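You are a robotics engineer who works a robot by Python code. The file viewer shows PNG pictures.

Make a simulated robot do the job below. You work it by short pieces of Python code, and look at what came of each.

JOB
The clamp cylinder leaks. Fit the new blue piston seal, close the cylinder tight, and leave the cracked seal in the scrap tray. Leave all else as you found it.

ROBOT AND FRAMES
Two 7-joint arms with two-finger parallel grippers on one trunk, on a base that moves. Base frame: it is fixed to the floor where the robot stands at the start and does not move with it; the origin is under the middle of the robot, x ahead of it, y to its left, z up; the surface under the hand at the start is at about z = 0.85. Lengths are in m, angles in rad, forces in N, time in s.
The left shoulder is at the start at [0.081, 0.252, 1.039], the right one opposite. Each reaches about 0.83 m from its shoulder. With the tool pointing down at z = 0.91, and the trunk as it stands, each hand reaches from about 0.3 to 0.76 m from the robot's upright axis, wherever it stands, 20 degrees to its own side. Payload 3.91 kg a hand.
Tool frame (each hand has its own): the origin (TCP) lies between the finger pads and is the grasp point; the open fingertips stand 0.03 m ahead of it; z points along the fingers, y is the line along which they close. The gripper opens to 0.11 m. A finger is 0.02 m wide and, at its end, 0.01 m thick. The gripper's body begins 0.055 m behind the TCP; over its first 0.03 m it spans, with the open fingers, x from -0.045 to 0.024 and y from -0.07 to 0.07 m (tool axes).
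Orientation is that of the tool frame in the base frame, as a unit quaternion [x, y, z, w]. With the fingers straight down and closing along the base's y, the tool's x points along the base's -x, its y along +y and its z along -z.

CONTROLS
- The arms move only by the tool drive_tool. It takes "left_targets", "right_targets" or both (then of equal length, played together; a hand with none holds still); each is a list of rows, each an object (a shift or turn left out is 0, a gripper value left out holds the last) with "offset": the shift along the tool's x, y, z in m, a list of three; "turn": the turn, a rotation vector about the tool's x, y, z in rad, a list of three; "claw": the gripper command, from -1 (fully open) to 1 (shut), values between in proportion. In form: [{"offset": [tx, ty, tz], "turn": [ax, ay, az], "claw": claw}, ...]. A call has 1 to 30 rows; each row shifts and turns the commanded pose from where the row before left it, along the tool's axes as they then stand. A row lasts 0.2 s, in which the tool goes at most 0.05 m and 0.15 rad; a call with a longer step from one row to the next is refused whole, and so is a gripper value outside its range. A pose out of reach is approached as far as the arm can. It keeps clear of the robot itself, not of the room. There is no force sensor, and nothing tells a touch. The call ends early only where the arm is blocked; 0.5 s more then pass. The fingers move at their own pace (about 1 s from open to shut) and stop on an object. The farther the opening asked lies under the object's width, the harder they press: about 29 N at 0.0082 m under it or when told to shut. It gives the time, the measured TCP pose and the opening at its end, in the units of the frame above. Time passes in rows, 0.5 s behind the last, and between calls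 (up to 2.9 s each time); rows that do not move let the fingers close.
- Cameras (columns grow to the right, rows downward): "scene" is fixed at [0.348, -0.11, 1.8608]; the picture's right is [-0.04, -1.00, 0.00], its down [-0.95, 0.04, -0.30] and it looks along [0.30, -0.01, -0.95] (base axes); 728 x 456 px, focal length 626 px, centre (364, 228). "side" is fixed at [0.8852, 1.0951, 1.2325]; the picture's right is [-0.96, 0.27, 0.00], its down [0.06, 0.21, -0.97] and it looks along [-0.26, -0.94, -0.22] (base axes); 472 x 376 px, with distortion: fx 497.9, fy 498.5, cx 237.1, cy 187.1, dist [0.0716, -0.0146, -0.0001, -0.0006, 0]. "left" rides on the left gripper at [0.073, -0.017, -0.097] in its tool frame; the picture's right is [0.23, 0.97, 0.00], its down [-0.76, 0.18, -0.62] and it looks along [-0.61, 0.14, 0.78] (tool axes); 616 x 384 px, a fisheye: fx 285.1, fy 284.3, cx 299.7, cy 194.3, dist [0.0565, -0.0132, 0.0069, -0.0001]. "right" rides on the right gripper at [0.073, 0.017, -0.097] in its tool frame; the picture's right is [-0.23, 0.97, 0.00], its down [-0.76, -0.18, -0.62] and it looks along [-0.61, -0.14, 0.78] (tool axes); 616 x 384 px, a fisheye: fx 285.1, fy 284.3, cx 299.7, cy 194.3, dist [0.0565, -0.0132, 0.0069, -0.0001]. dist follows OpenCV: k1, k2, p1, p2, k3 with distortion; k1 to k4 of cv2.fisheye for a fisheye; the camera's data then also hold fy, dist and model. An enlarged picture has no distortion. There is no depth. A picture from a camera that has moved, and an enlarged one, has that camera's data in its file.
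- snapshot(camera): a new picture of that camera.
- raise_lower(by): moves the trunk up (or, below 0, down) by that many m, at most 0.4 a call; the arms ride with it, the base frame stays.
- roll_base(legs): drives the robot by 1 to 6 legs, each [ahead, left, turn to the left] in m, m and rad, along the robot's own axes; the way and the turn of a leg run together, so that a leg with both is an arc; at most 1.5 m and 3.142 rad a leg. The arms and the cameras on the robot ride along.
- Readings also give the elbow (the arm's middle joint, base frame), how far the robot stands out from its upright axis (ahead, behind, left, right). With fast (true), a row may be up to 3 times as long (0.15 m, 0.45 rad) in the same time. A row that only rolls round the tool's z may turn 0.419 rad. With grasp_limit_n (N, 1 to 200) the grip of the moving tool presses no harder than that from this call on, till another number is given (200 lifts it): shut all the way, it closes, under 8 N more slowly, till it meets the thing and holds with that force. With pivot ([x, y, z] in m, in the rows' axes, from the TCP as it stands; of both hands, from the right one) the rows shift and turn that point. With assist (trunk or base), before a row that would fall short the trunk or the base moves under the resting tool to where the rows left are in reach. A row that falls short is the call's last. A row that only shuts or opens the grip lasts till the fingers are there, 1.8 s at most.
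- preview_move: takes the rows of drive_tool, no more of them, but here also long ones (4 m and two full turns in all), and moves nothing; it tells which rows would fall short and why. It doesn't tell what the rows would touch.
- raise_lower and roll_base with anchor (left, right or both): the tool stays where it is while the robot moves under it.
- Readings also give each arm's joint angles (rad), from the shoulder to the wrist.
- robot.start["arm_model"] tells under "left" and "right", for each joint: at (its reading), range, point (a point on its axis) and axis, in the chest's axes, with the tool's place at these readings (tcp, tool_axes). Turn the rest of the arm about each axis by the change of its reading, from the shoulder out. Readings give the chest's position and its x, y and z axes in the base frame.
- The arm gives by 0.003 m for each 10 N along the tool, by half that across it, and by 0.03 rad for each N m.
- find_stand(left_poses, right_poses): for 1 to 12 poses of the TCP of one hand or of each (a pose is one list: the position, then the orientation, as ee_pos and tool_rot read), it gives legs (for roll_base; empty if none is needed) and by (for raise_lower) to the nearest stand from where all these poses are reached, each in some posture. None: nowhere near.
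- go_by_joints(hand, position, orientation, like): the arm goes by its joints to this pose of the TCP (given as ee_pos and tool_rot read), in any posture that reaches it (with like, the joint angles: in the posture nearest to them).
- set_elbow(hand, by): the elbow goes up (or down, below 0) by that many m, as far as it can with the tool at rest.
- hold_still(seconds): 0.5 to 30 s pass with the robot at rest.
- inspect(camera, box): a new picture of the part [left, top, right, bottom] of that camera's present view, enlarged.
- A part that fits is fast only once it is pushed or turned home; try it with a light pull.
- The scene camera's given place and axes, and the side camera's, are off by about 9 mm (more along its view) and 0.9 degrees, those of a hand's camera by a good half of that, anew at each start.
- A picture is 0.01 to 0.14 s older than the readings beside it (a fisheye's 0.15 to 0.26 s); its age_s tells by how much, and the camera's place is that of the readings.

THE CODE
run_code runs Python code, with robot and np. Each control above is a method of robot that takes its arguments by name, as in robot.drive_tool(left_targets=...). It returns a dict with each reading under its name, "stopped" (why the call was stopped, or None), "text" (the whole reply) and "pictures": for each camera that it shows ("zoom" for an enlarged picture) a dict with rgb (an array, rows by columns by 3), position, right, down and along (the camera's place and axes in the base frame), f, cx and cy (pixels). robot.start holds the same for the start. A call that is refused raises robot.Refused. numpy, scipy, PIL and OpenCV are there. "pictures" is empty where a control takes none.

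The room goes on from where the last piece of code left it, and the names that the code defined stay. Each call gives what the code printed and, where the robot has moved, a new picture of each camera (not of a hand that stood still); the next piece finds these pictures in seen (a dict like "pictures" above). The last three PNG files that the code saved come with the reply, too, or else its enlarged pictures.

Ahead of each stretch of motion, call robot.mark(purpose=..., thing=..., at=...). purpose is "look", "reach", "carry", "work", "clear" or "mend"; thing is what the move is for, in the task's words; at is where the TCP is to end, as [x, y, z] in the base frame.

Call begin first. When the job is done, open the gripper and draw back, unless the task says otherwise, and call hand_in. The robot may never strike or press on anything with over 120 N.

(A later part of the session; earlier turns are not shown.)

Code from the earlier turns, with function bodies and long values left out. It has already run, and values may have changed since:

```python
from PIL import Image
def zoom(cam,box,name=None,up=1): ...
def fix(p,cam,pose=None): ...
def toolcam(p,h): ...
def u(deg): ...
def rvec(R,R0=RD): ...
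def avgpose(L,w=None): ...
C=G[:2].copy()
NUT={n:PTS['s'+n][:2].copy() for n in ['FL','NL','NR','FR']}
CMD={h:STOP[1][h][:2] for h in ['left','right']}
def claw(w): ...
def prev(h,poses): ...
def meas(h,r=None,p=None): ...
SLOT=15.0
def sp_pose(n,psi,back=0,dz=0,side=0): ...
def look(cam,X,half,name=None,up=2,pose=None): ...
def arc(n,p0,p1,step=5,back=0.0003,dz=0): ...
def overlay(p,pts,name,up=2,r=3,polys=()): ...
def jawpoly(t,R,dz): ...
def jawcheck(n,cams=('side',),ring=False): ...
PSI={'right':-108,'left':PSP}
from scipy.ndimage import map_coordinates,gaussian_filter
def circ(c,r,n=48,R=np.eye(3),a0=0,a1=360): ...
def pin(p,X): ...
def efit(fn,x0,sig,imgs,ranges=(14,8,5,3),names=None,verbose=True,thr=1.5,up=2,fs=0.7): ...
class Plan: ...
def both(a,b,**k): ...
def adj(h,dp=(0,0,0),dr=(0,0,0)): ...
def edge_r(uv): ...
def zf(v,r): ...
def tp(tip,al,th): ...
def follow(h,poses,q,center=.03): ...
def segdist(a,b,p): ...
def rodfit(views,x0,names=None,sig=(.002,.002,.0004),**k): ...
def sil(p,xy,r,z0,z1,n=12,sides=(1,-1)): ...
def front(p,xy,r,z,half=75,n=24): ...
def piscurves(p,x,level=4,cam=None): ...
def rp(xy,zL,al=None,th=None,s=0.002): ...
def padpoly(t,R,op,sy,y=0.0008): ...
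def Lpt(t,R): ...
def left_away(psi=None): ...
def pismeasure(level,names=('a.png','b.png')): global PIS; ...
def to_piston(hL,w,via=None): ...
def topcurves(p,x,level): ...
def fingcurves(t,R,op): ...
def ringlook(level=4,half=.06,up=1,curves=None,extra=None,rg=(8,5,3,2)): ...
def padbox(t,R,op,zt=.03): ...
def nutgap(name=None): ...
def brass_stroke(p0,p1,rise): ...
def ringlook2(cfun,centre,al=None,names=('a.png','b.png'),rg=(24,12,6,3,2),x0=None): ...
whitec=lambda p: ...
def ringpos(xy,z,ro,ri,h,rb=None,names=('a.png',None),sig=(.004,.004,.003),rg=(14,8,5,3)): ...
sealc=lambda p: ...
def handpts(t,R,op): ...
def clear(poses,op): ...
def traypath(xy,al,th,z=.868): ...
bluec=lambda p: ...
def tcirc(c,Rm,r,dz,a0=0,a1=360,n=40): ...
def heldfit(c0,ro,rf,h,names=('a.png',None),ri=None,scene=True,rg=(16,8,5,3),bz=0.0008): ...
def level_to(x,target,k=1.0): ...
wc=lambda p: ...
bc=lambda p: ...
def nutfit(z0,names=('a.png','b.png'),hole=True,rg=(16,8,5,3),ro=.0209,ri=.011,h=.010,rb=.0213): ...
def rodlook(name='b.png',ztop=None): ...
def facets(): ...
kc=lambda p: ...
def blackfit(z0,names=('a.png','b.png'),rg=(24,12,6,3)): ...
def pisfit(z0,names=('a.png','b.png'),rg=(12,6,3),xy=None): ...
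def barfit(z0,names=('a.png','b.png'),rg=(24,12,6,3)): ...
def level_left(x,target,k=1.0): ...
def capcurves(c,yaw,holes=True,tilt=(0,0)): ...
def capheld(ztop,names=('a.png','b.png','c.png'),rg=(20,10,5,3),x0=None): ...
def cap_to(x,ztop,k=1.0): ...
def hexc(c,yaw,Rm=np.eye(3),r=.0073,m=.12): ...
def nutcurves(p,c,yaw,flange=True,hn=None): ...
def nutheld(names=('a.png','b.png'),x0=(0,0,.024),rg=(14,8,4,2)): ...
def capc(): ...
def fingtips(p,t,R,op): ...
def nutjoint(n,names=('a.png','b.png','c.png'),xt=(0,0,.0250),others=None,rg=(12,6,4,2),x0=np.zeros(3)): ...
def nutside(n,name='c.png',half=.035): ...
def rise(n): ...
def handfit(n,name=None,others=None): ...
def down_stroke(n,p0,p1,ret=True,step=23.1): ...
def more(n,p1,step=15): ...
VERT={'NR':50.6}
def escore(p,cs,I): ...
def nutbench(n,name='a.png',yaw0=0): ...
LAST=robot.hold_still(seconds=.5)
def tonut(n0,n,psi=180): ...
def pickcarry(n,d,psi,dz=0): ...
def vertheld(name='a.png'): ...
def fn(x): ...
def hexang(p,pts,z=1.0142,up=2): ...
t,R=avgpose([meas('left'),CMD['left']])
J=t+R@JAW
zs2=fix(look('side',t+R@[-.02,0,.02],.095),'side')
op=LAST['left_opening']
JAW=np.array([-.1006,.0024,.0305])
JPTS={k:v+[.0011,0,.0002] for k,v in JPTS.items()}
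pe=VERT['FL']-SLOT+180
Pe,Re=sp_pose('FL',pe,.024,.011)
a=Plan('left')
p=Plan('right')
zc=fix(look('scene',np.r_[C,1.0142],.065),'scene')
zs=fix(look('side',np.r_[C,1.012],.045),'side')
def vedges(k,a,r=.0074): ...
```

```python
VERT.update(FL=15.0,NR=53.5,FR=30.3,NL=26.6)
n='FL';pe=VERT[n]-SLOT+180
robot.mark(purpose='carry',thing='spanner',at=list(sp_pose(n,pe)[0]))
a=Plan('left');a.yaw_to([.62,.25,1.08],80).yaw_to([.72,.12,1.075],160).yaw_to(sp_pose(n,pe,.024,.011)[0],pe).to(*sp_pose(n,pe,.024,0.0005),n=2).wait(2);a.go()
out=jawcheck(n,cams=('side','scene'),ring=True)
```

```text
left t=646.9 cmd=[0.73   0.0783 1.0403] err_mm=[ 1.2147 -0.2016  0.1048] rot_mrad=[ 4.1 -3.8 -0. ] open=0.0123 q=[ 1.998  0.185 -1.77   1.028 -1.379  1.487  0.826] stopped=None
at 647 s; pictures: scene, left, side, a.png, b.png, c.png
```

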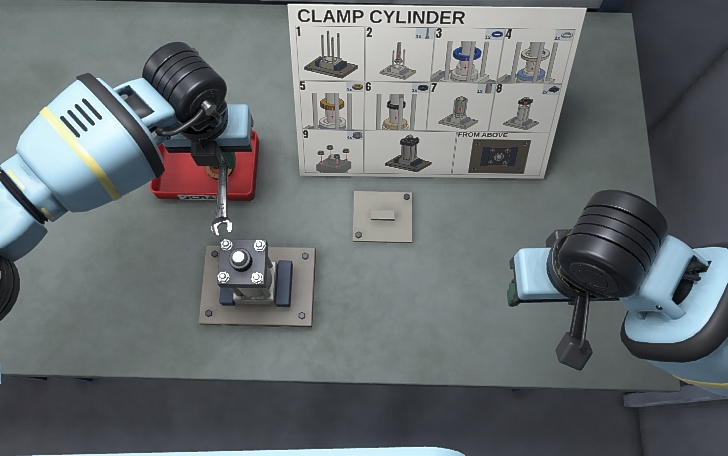

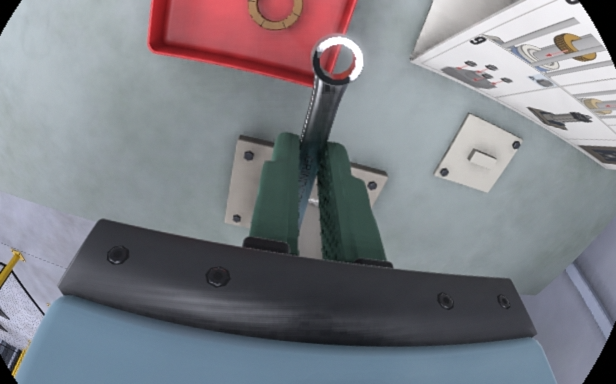

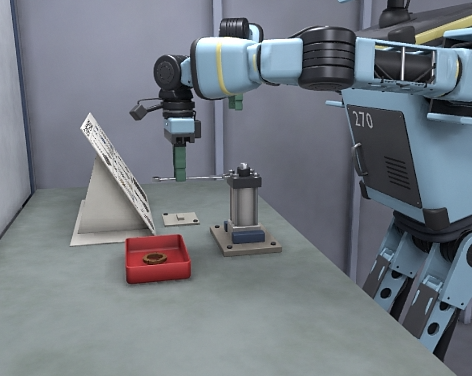

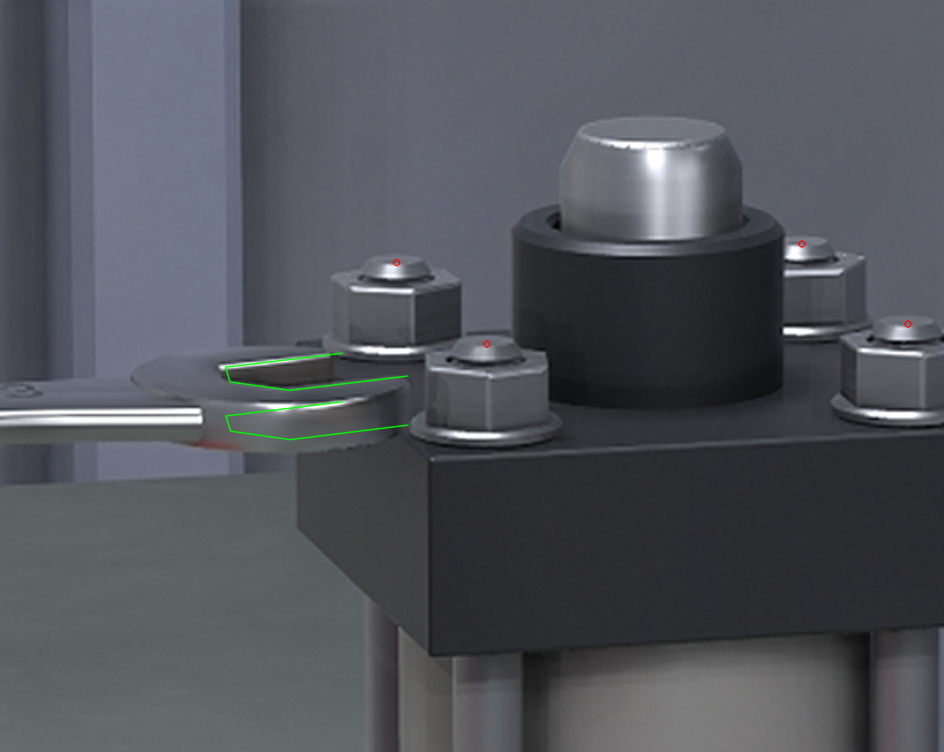

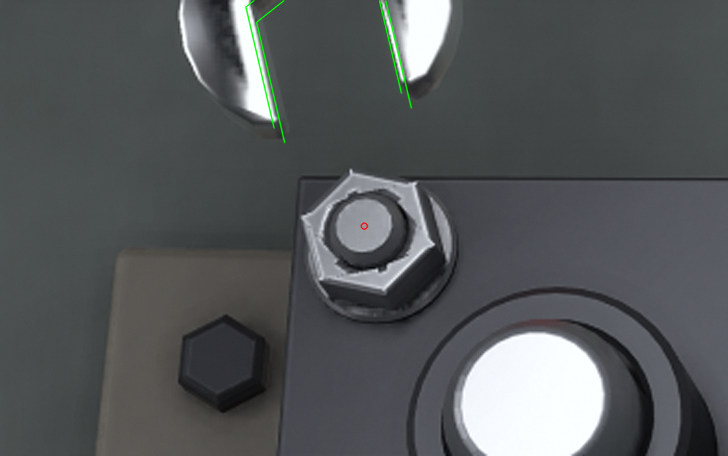

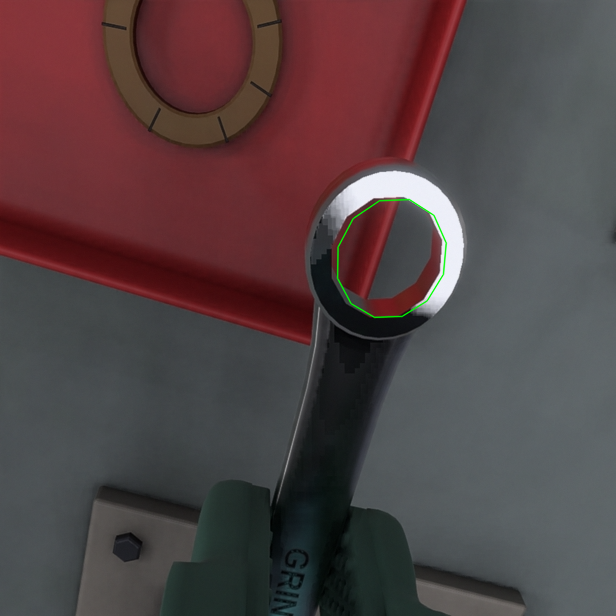

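```python
adj('left',(.7,0,0))
def sgo(n,p1,step=4,dz=-.0002,w=1):
    a=Plan('left');a.add(arc(n,PSI['left'],p1,step,back=.0003,dz=dz));a.psi=p1
    if w: a.wait(w)
    a.go(quiet=True);return sread(n)
def sread(n):
    t,R=meas('left');P,Rm=CMD['left'];e=Rm.T@(t-P)*1e3;y=rvec(R,Rm)[2]*1e3
    print(n,'psi %.1f'%PSI['left'],'give mm',e,'yaw mrad %.1f'%y,'open',LAST['left_opening'],'t',LAST['time_s']);return e,y
def nutang(n,a0,name='b.png'):
    zc=fix(look('scene',np.r_[NUT[n],1.0142],.045),'scene');I=gaussian_filter(np.sqrt(zc['rgb'].astype(float).mean(2))*16,1.0)
    cv=lambda x:hexc(np.r_[NUT[n]+x[:2],1.0142],x[2],r=.0073)+[circ(np.r_[NUT[n]+x[:2],1.0159],.0031,24)]
    G=[(escore(zc,cv(np.r_[a,b,y]),I),a,b,y) for a in np.arange(-.0006,.0007,.0002) for b in np.arange(-.0006,.0007,.0002) for y in np.radians(a0+np.arange(-14,15,1.5))]
    s,a,b,y=max(G);x=efit(lambda x:[(zc,cv(x))],np.r_[a,b,y],(.0005,.0005,.05),[zc],ranges=(3,2),verbose=False)
    t,R=CMD['left']
    if name: overlay(zc,[],name,2,polys=cv(x)+[jawpoly(t,R,.0053)])
    print(' nut vertex %.1f'%np.degrees(x[2]),'shift',x[:2]*1e3,'slot cmd %.1f'%((PSI['left']+SLOT-np.degrees(x[2])+30)%60-30));return np.degrees(x[2])
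robot.mark(purpose='work',thing='cap nut, with the spanner',at=list(sp_pose(n,pe)[0]))
a=Plan('left');a.to(*sp_pose(n,pe,.012,-.0002),n=2).to(*sp_pose(n,pe,.0003,-.0002),n=3);a.go(quiet=True);sread(n)
v=nutang(n,VERT[n],'a.png')
out=jawcheck(n,cams=(),ring=False)
zs=fix(look('side',np.r_[NUT[n],1.012],.03),'side');overlay(zs,[],'c.png',2,polys=[jawpoly(*CMD['left'],0),jawpoly(*CMD['left'],.0053)])
```

```text
FL psi 180.0 give mm [11.4517 -3.2641 -0.3636] yaw mrad 0.3 open 0.0125 t 648.2
 nut vertex 30.7 shift [-0.1514  0.1187] slot cmd -15.7
at 648 s; pictures: scene, right, left, side, a.png, c.png
```

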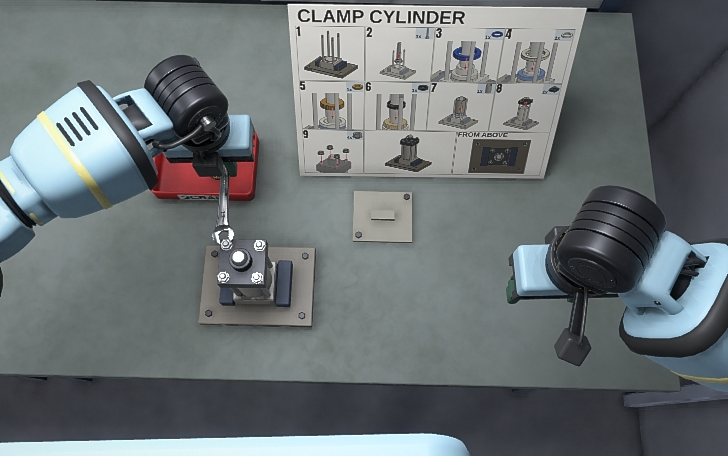

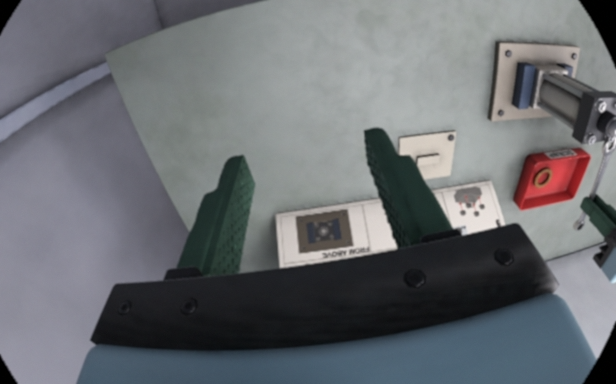

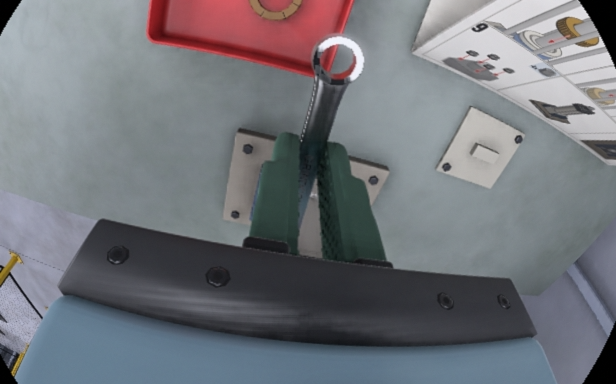

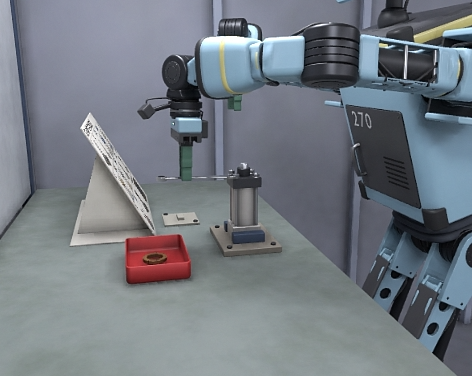

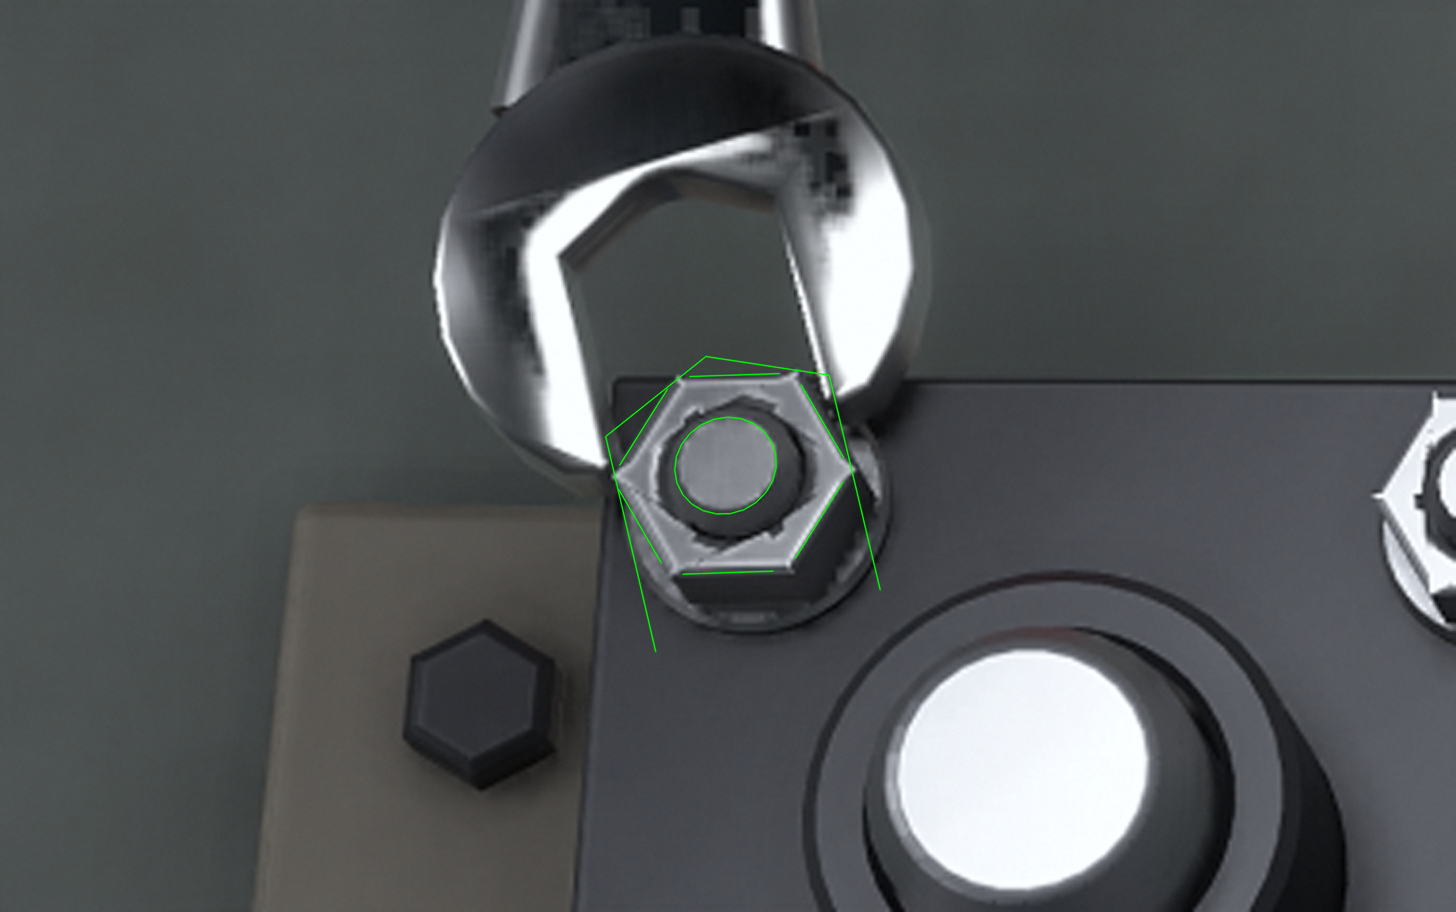

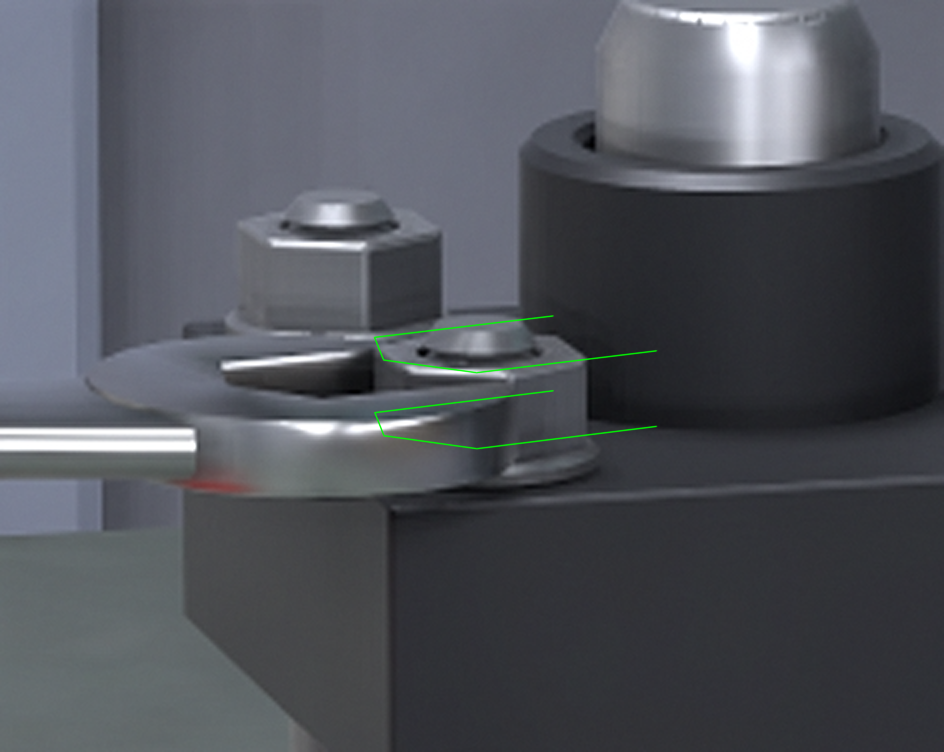

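```python
VERT[n]=30.7;p0=pe;pe=VERT[n]-SLOT+180
robot.mark(purpose='mend',thing='cap nut, with the spanner',at=list(sp_pose(n,pe,.0155)[0]))
a=Plan('left');a.to(*sp_pose(n,p0,.020,0),n=2).add(arc(n,p0,pe,5.5,back=.020,dz=0)).to(*sp_pose(n,pe,.016,0),n=2).wait(2);a.psi=pe;a.go(quiet=True);sread(n)
print(LAST['robot x, y, heading'])
v=nutang(n,VERT[n],'a.png')
out=jawcheck(n,cams=(),ring=True)
zs=fix(look('side',np.r_[NUT[n],1.012],.03),'side');overlay(zs,[],'b.png',2,polys=[jawpoly(*CMD['left'],0),jawpoly(*CMD['left'],.0053)])
```

```text
FL psi 195.7 give mm [1.419  1.1336 0.5987] yaw mrad -1.6 open 0.0121 t 650.1
[0.1316, -0.0007, -0.009]
 nut vertex 29.4 shift [-0.1107  0.085 ] slot cmd 1.3
at 650 s; pictures: scene, right, left, side, a.png, c.png, b.png
```

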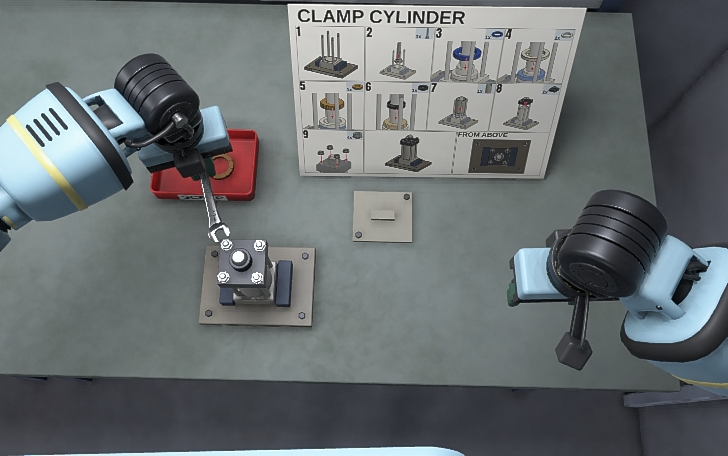

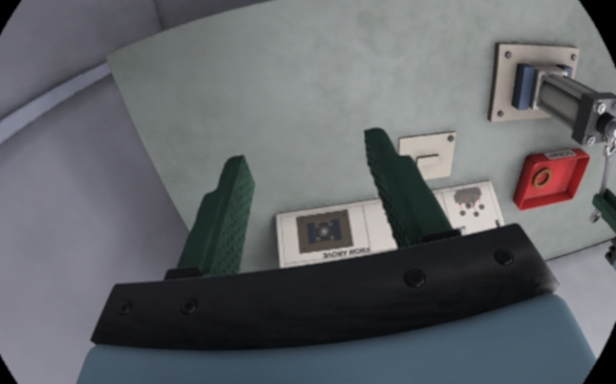

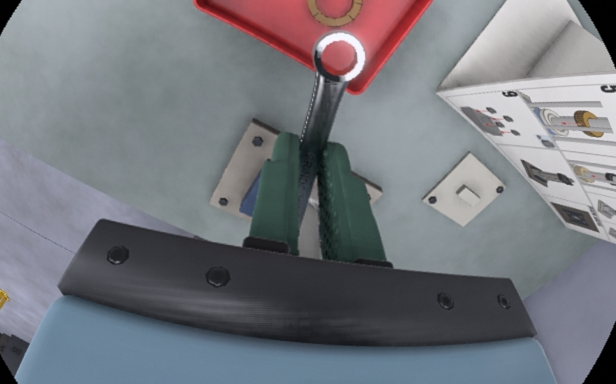

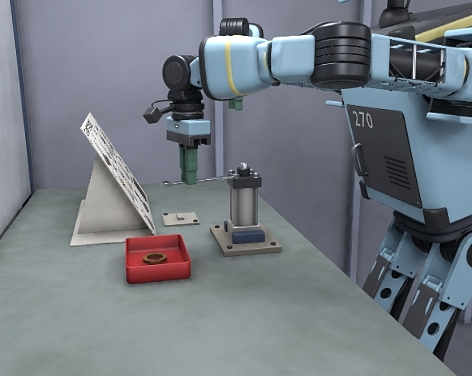

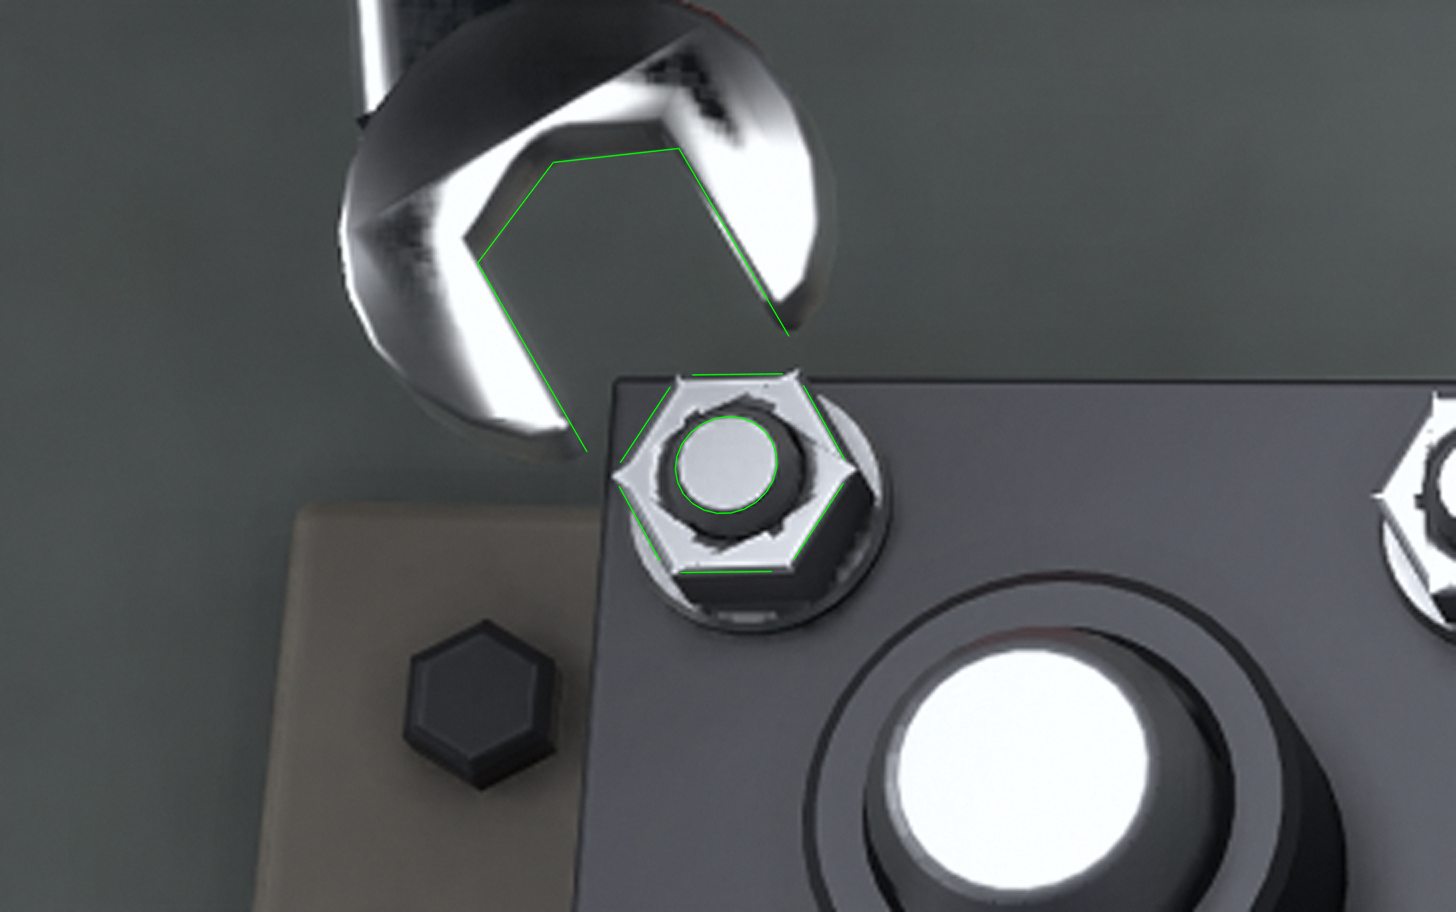

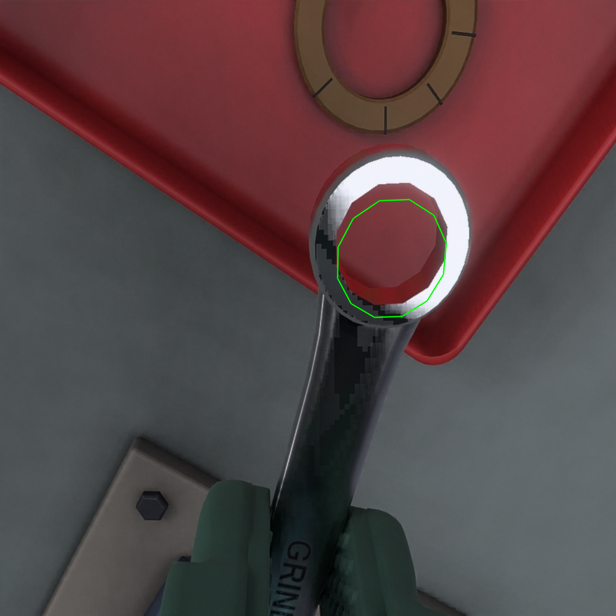

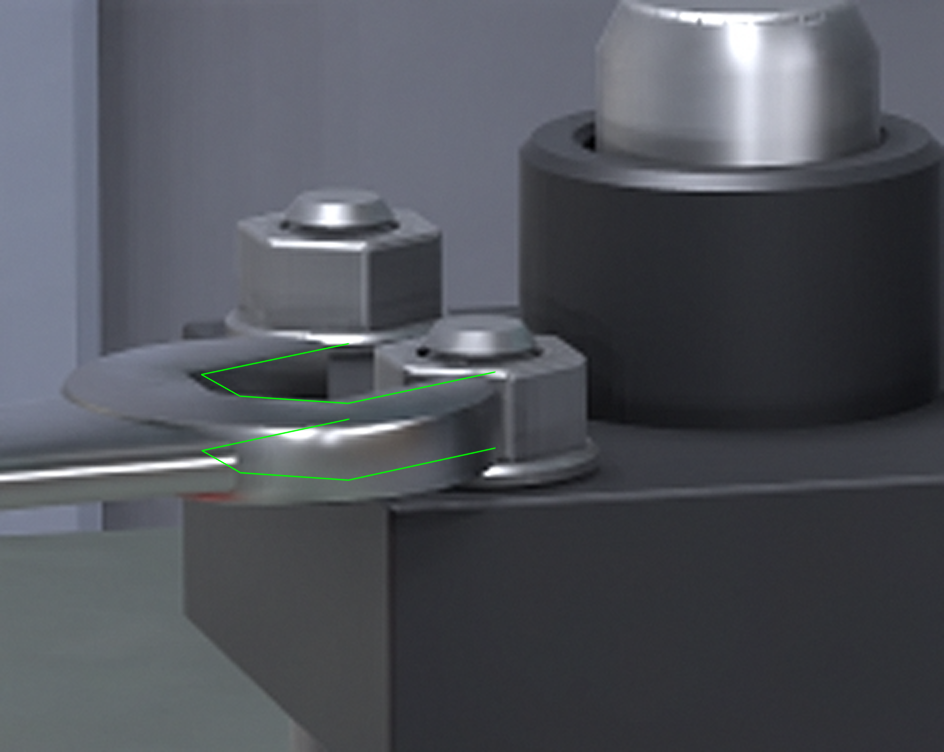

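```python
def rect(n,ang,z=1.0135,name='a.png',s0=-.010,s1=.030,l=.016,k=30,g=.7):
    zc=fix(look('scene',np.r_[NUT[n]-.008*u(ang),1.0142],.04),'scene')
    S,L=np.meshgrid(np.arange(s1,s0,-.001/k),np.arange(l,-l,-.001/k),indexing='ij')
    ex=-u(ang);ey=-u(ang+90)
    X=np.c_[NUT[n]+S.reshape(-1,1)*ex+L.reshape(-1,1)*ey,np.full(S.size,z)];U=pin(zc,X)
    im=np.stack([map_coordinates(zc['rgb'][...,c].astype(float),[U[:,1]-.5,U[:,0]-.5],order=3,mode='nearest') for c in range(3)],-1).reshape(*S.shape,3).clip(0,255)
    o=(255*(im/255)**g).astype(np.uint8).copy()
    import cv2
    for ll in(-6.5,6.5):
        c=int(round((l*1e3-ll)*k))
        for r0 in range(0,o.shape[0],60): o[r0:r0+14,c]=(0,255,0)
    c=int(round(l*1e3*k));o[::3,c]=(255,0,0)
    for ss in range(int(s0*1e3)+1,int(s1*1e3)):
        r0=int(round((s1*1e3-ss)*k));o[r0,c-(14 if ss%5==0 else 4):c+(14 if ss%5==0 else 4)]=(255,0,0)
    Image.fromarray(o).save(name);return im.mean(2),S[:,0]*1e3,L[0]*1e3
im,S_,L_=rect(n,210)
import matplotlib
```

```text
Traceback (most recent call last):
  File "code184", line 17, in <module>
    import matplotlib
ModuleNotFoundError: No module named 'matplotlib'
at 650 s; pictures: a.png
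```

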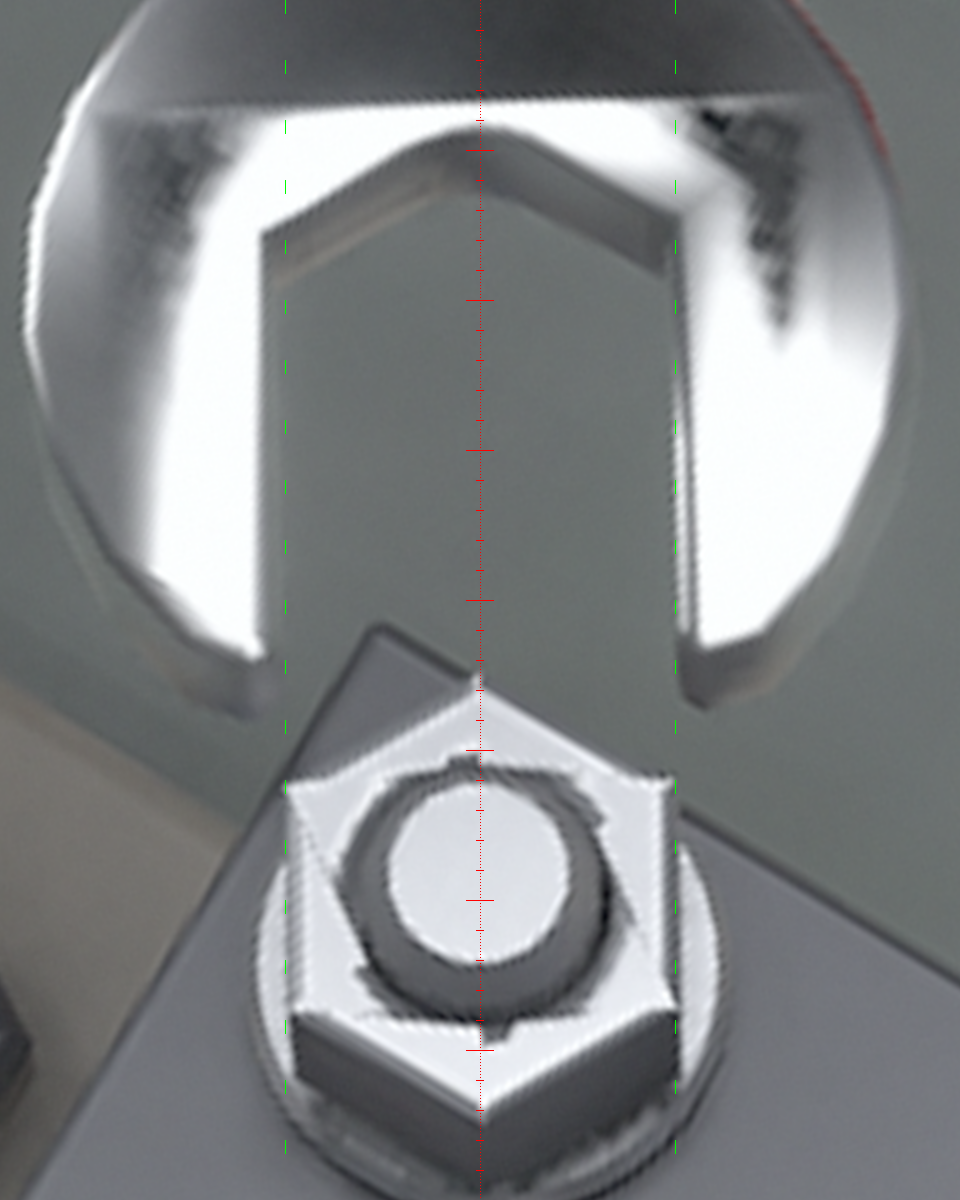

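```python
JAW=JAW+[.0018,0,0];JPTS={k:v+[.0018,0,0] for k,v in JPTS.items()}
def setjaw(n,back,side=0):
    t,R=CMD['left'];want=sp_pose(n,PSI['left'],back,0,side)[0];d=(want-t)[:2];print('adj',d*1e3);adj('left',np.r_[d*1e3,0])
setjaw(n,.0185,0)
robot.mark(purpose='work',thing='cap nut, with the spanner',at=list(sp_pose(n,pe)[0]))
pe=196.2
a=Plan('left');a.to(*sp_pose(n,pe,.015,0),n=2).wait(1);a.psi=pe;a.go(quiet=True);sread(n)
im,S_,L_=rect(n,211.2)
```

```text
adj [0.4168 0.7893]
FL psi 196.2 give mm [ 0.5393 -0.601   0.3179] yaw mrad -3.4 open 0.0121 t 650.9
at 651 s; pictures: scene, left, side, a.png
```

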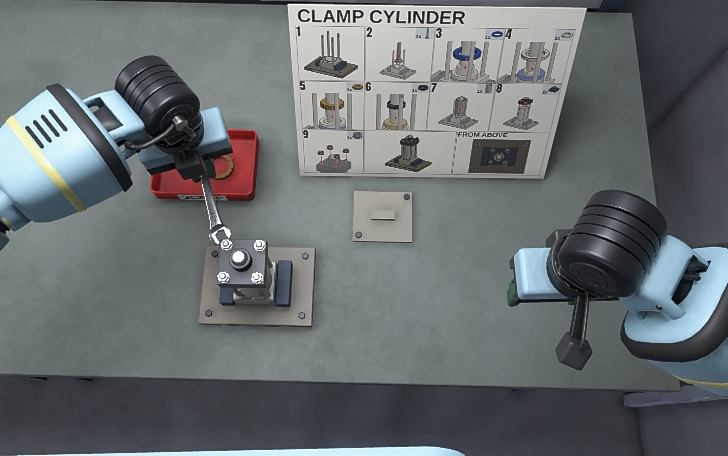

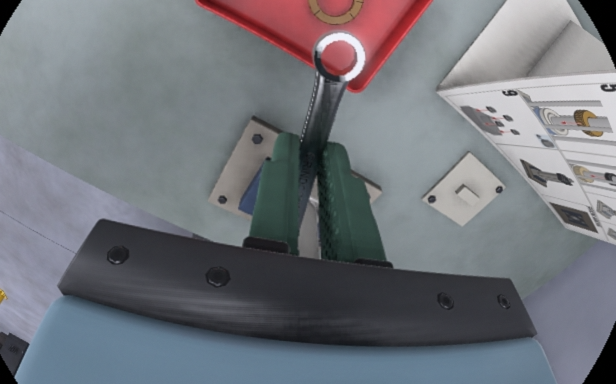

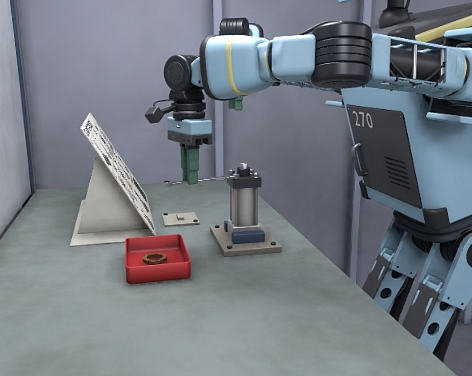

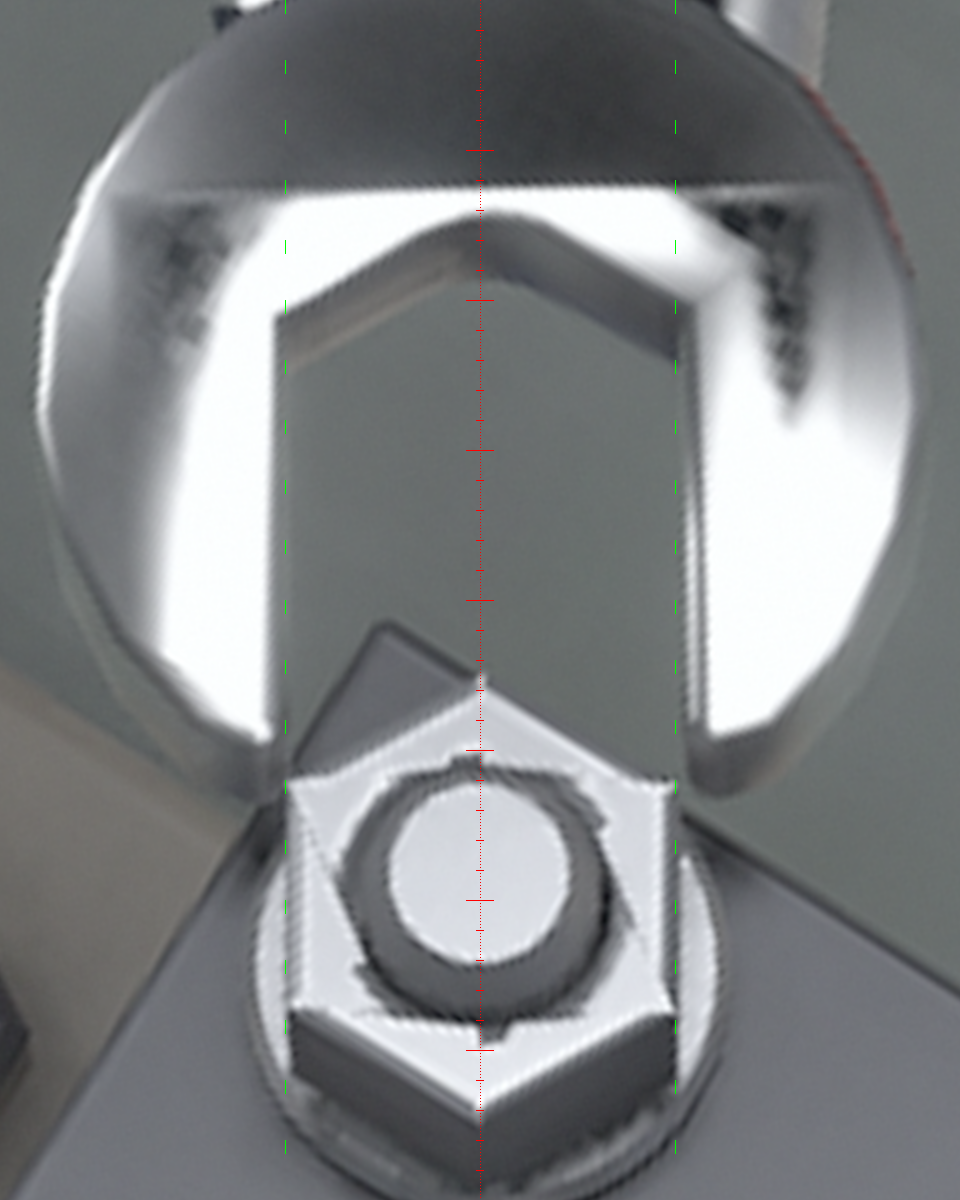

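```python
setjaw(n,.0155,.00032)
a=Plan('left');a.to(*sp_pose(n,pe,.015,0),n=1).to(*sp_pose(n,pe,.012,0),n=3).wait(1);a.go(quiet=True);sread(n)
im,S_,L_=rect(n,211.2)
```

```text
adj [ 0.5935 -0.0147]
FL psi 196.2 give mm [0.2767 2.2595 0.3787] yaw mrad -5.3 open 0.0121 t 651.9
at 652 s; pictures: scene, left, side, a.png
```

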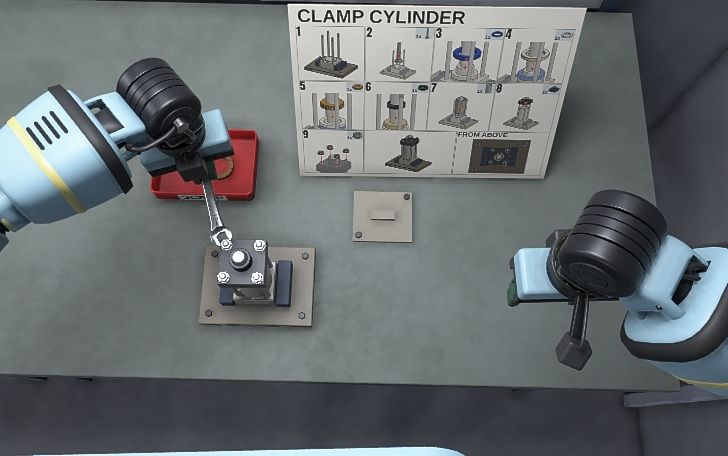

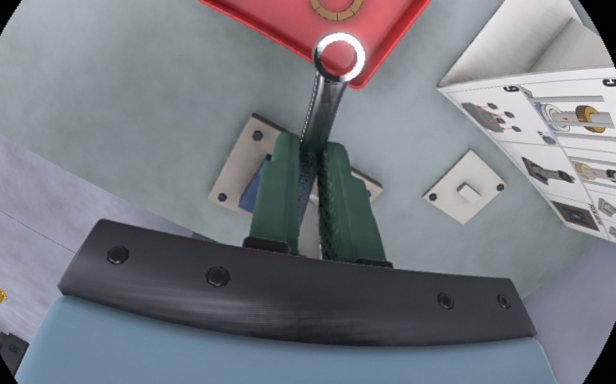

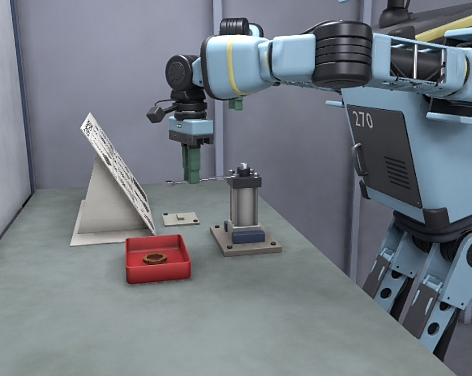

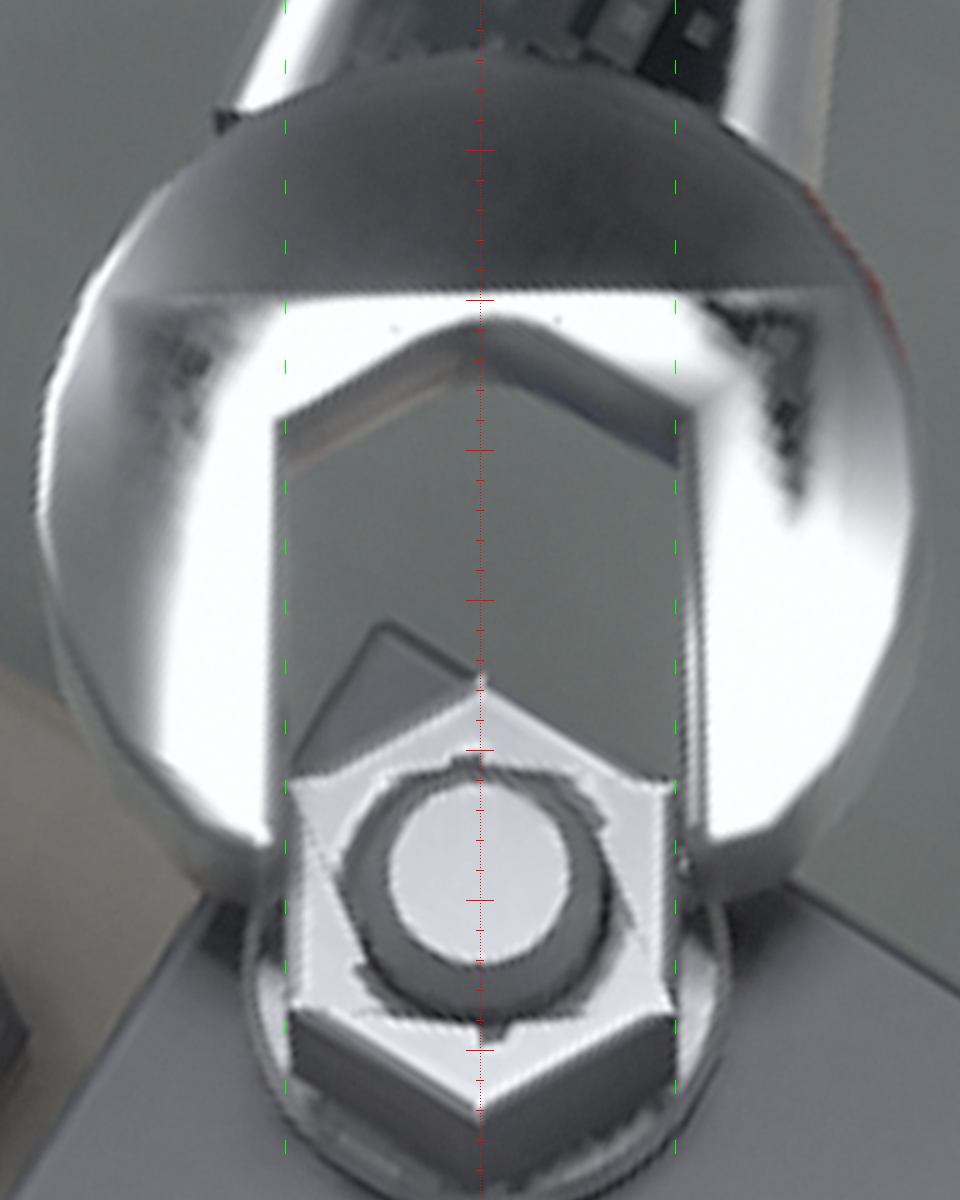

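```python
adj('left',np.r_[.4*u(pe+SLOT),0])
a=Plan('left');a.to(*sp_pose(n,pe,.0003,-.0002),n=4);a.go(quiet=True);e,y=sread(n)
assert abs(e[0])<3
e,y=sgo(n,pe-33,5.5)
v=nutang(n,pe+SLOT-180-31,'a.png')
zs=fix(look('side',np.r_[NUT[n],1.012],.03),'side');overlay(zs,[],'b.png',2,polys=[jawpoly(*CMD['left'],0),jawpoly(*CMD['left'],.0053)])
```

```text
FL psi 196.2 give mm [1.3889 1.7595 0.6138] yaw mrad -5.6 open 0.0121 t 653.1
FL psi 163.2 give mm [ 1.0049  0.0557 -0.7397] yaw mrad 4.1 open 0.0121 t 654.9
 nut vertex -5.9 shift [0.161 0.143] slot cmd 4.1
at 655 s; pictures: scene, left, side, a.png, b.png
```

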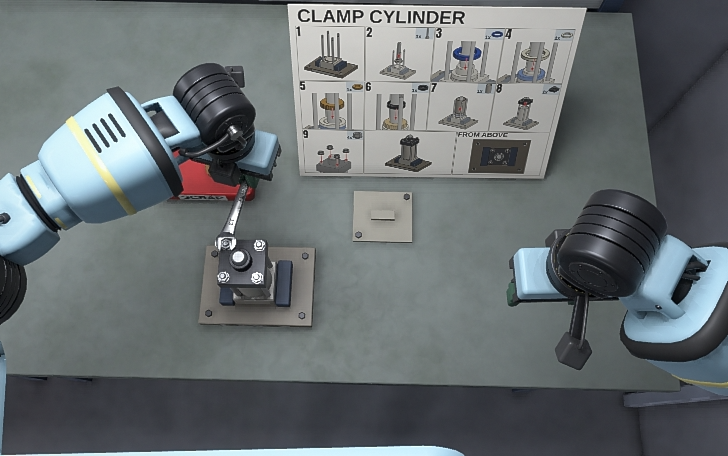

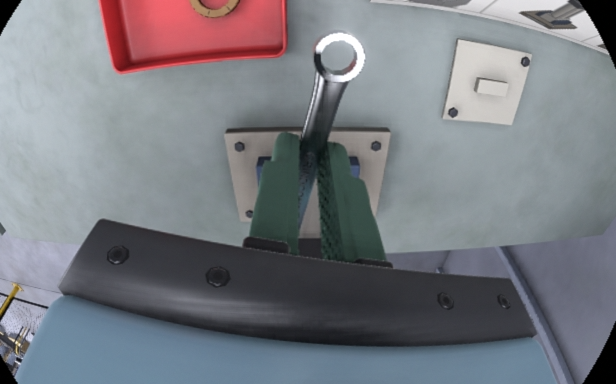

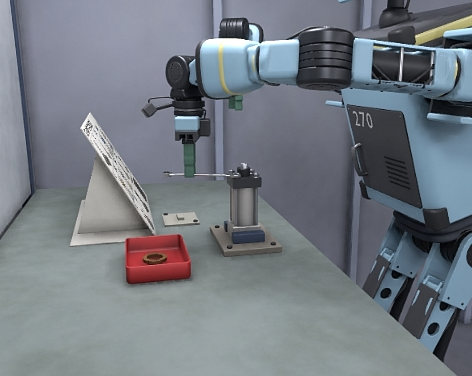

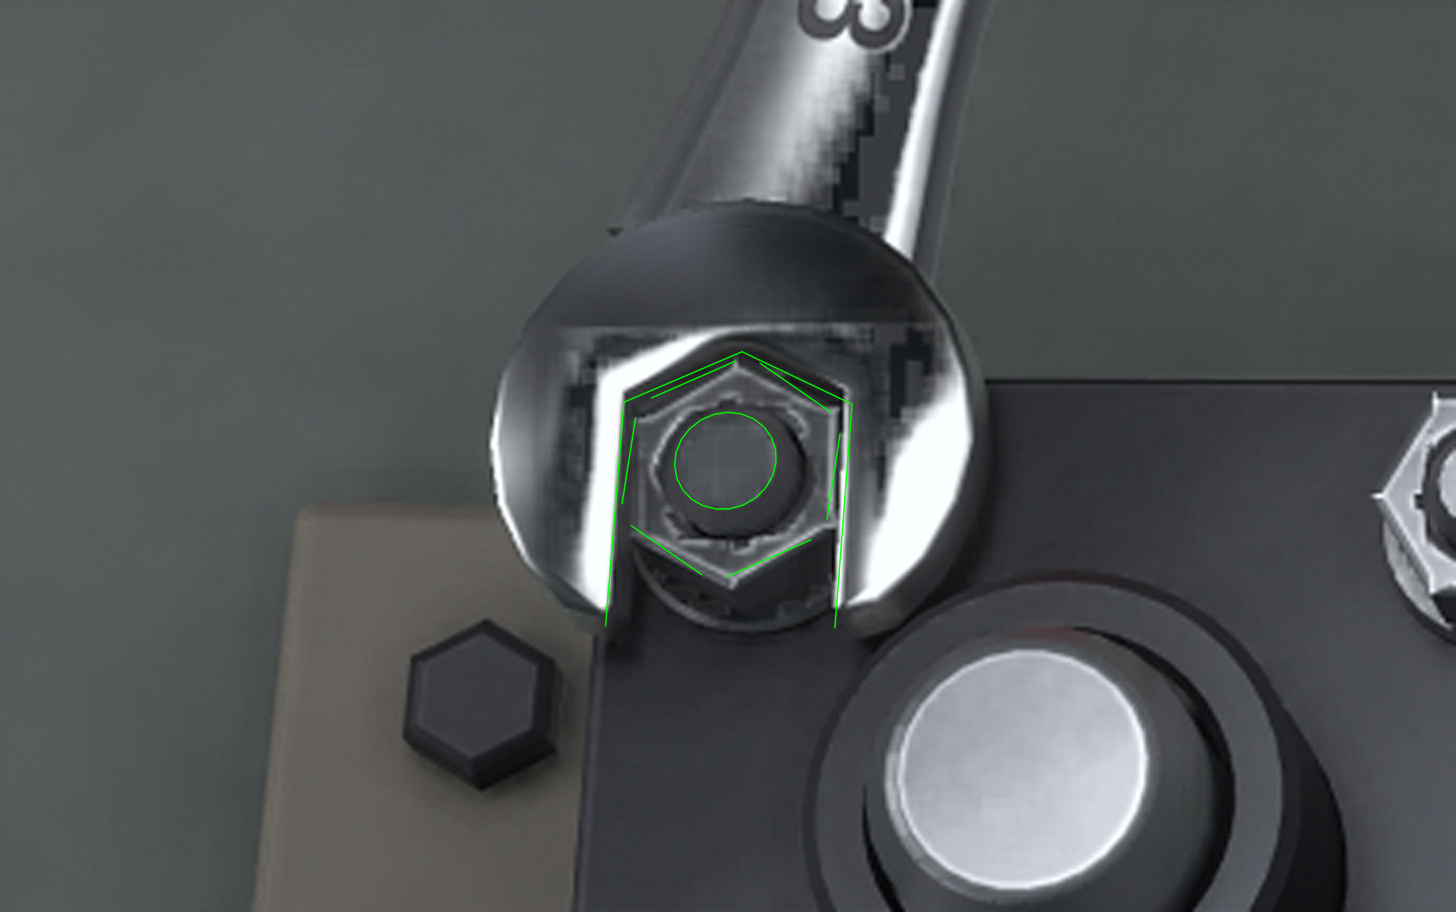

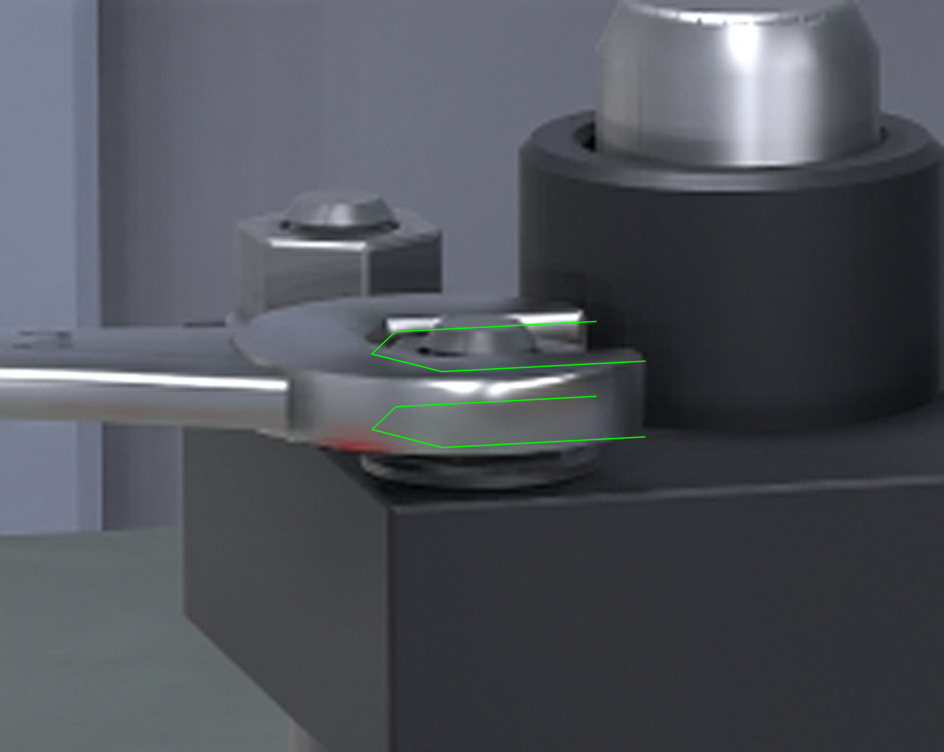

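```python
def rect2(name='c.png',k=8,x0=-.120,x1=-.005,l=.022,zt=.0262):
    t,R=CMD['left'];zc=fix(look('scene',t+R@[-.06,0,zt],.11),'scene')
    X_,Y_=np.meshgrid(np.arange(x0,x1,.001/k),np.arange(-l,l,.001/k))
    X=(R@np.c_[X_.ravel(),Y_.ravel(),np.full(X_.size,zt)].T).T+t;U=pin(zc,X)
    im=np.stack([map_coordinates(zc['rgb'][...,c].astype(float),[U[:,1]-.5,U[:,0]-.5],order=3,mode='nearest') for c in range(3)],-1).reshape(*X_.shape,3).clip(0,255)
    o=im.astype(np.uint8).copy();o[int(l*1e3*k),::3]=(255,0,0)
    for yy in(-10,-5,5,10): o[int((l*1e3+yy)*k),::12]=(0,255,0)
    return o
def ringpos():
    z=toolcam(zoom('left',[220,0,400,180]),'left');I=gaussian_filter(np.sqrt(z['rgb'].astype(float).mean(2))*16,1.0)
    cv=lambda x:[circ(np.r_[x[:2],JPTS['pring'][2]],.0099,30),circ(np.r_[x[:2],JPTS['pring'][2]],.0073,30)]
    G=[(escore(z,cv(JPTS['pring'][:2]+[a,b]),I),a,b) for a in np.arange(-.003,.0031,.0003) for b in np.arange(-.005,.0051,.0003)]
    s,a,b=max(G);x=efit(lambda x:[(z,cv(x))],JPTS['pring'][:2]+[a,b],(.001,.001),[z],ranges=(3,2),verbose=False);return (x-JPTS['pring'][:2])*1e3
ims=[rect2()];print(ringpos())
for p1 in (159,155,151):
    e,y=sgo(n,p1,2.1,dz=-.001,w=1);print('  ring',ringpos());ims.append(rect2())
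    if abs(e[1])>2.5 or abs(y)>15 or LAST['left_opening']>.0128: break
Image.fromarray(np.vstack(ims)).save('c.png')
```

```text
[-0.218  -0.8068]
FL psi 159.0 give mm [ 2.3435  0.4279 -0.7844] yaw mrad 0.7 open 0.0121 t 655.6
  ring [-0.1765 -0.7568]
FL psi 155.0 give mm [ 1.437   0.4824 -0.2011] yaw mrad 0.5 open 0.0121 t 656.3
  ring [-0.1734 -0.8608]
FL psi 151.0 give mm [ 0.8908 -0.6189 -0.5493] yaw mrad 4.9 open 0.0121 t 657.0
  ring [-0.1018 -0.9395]
at 657 s; pictures: scene, left, side, c.png
```

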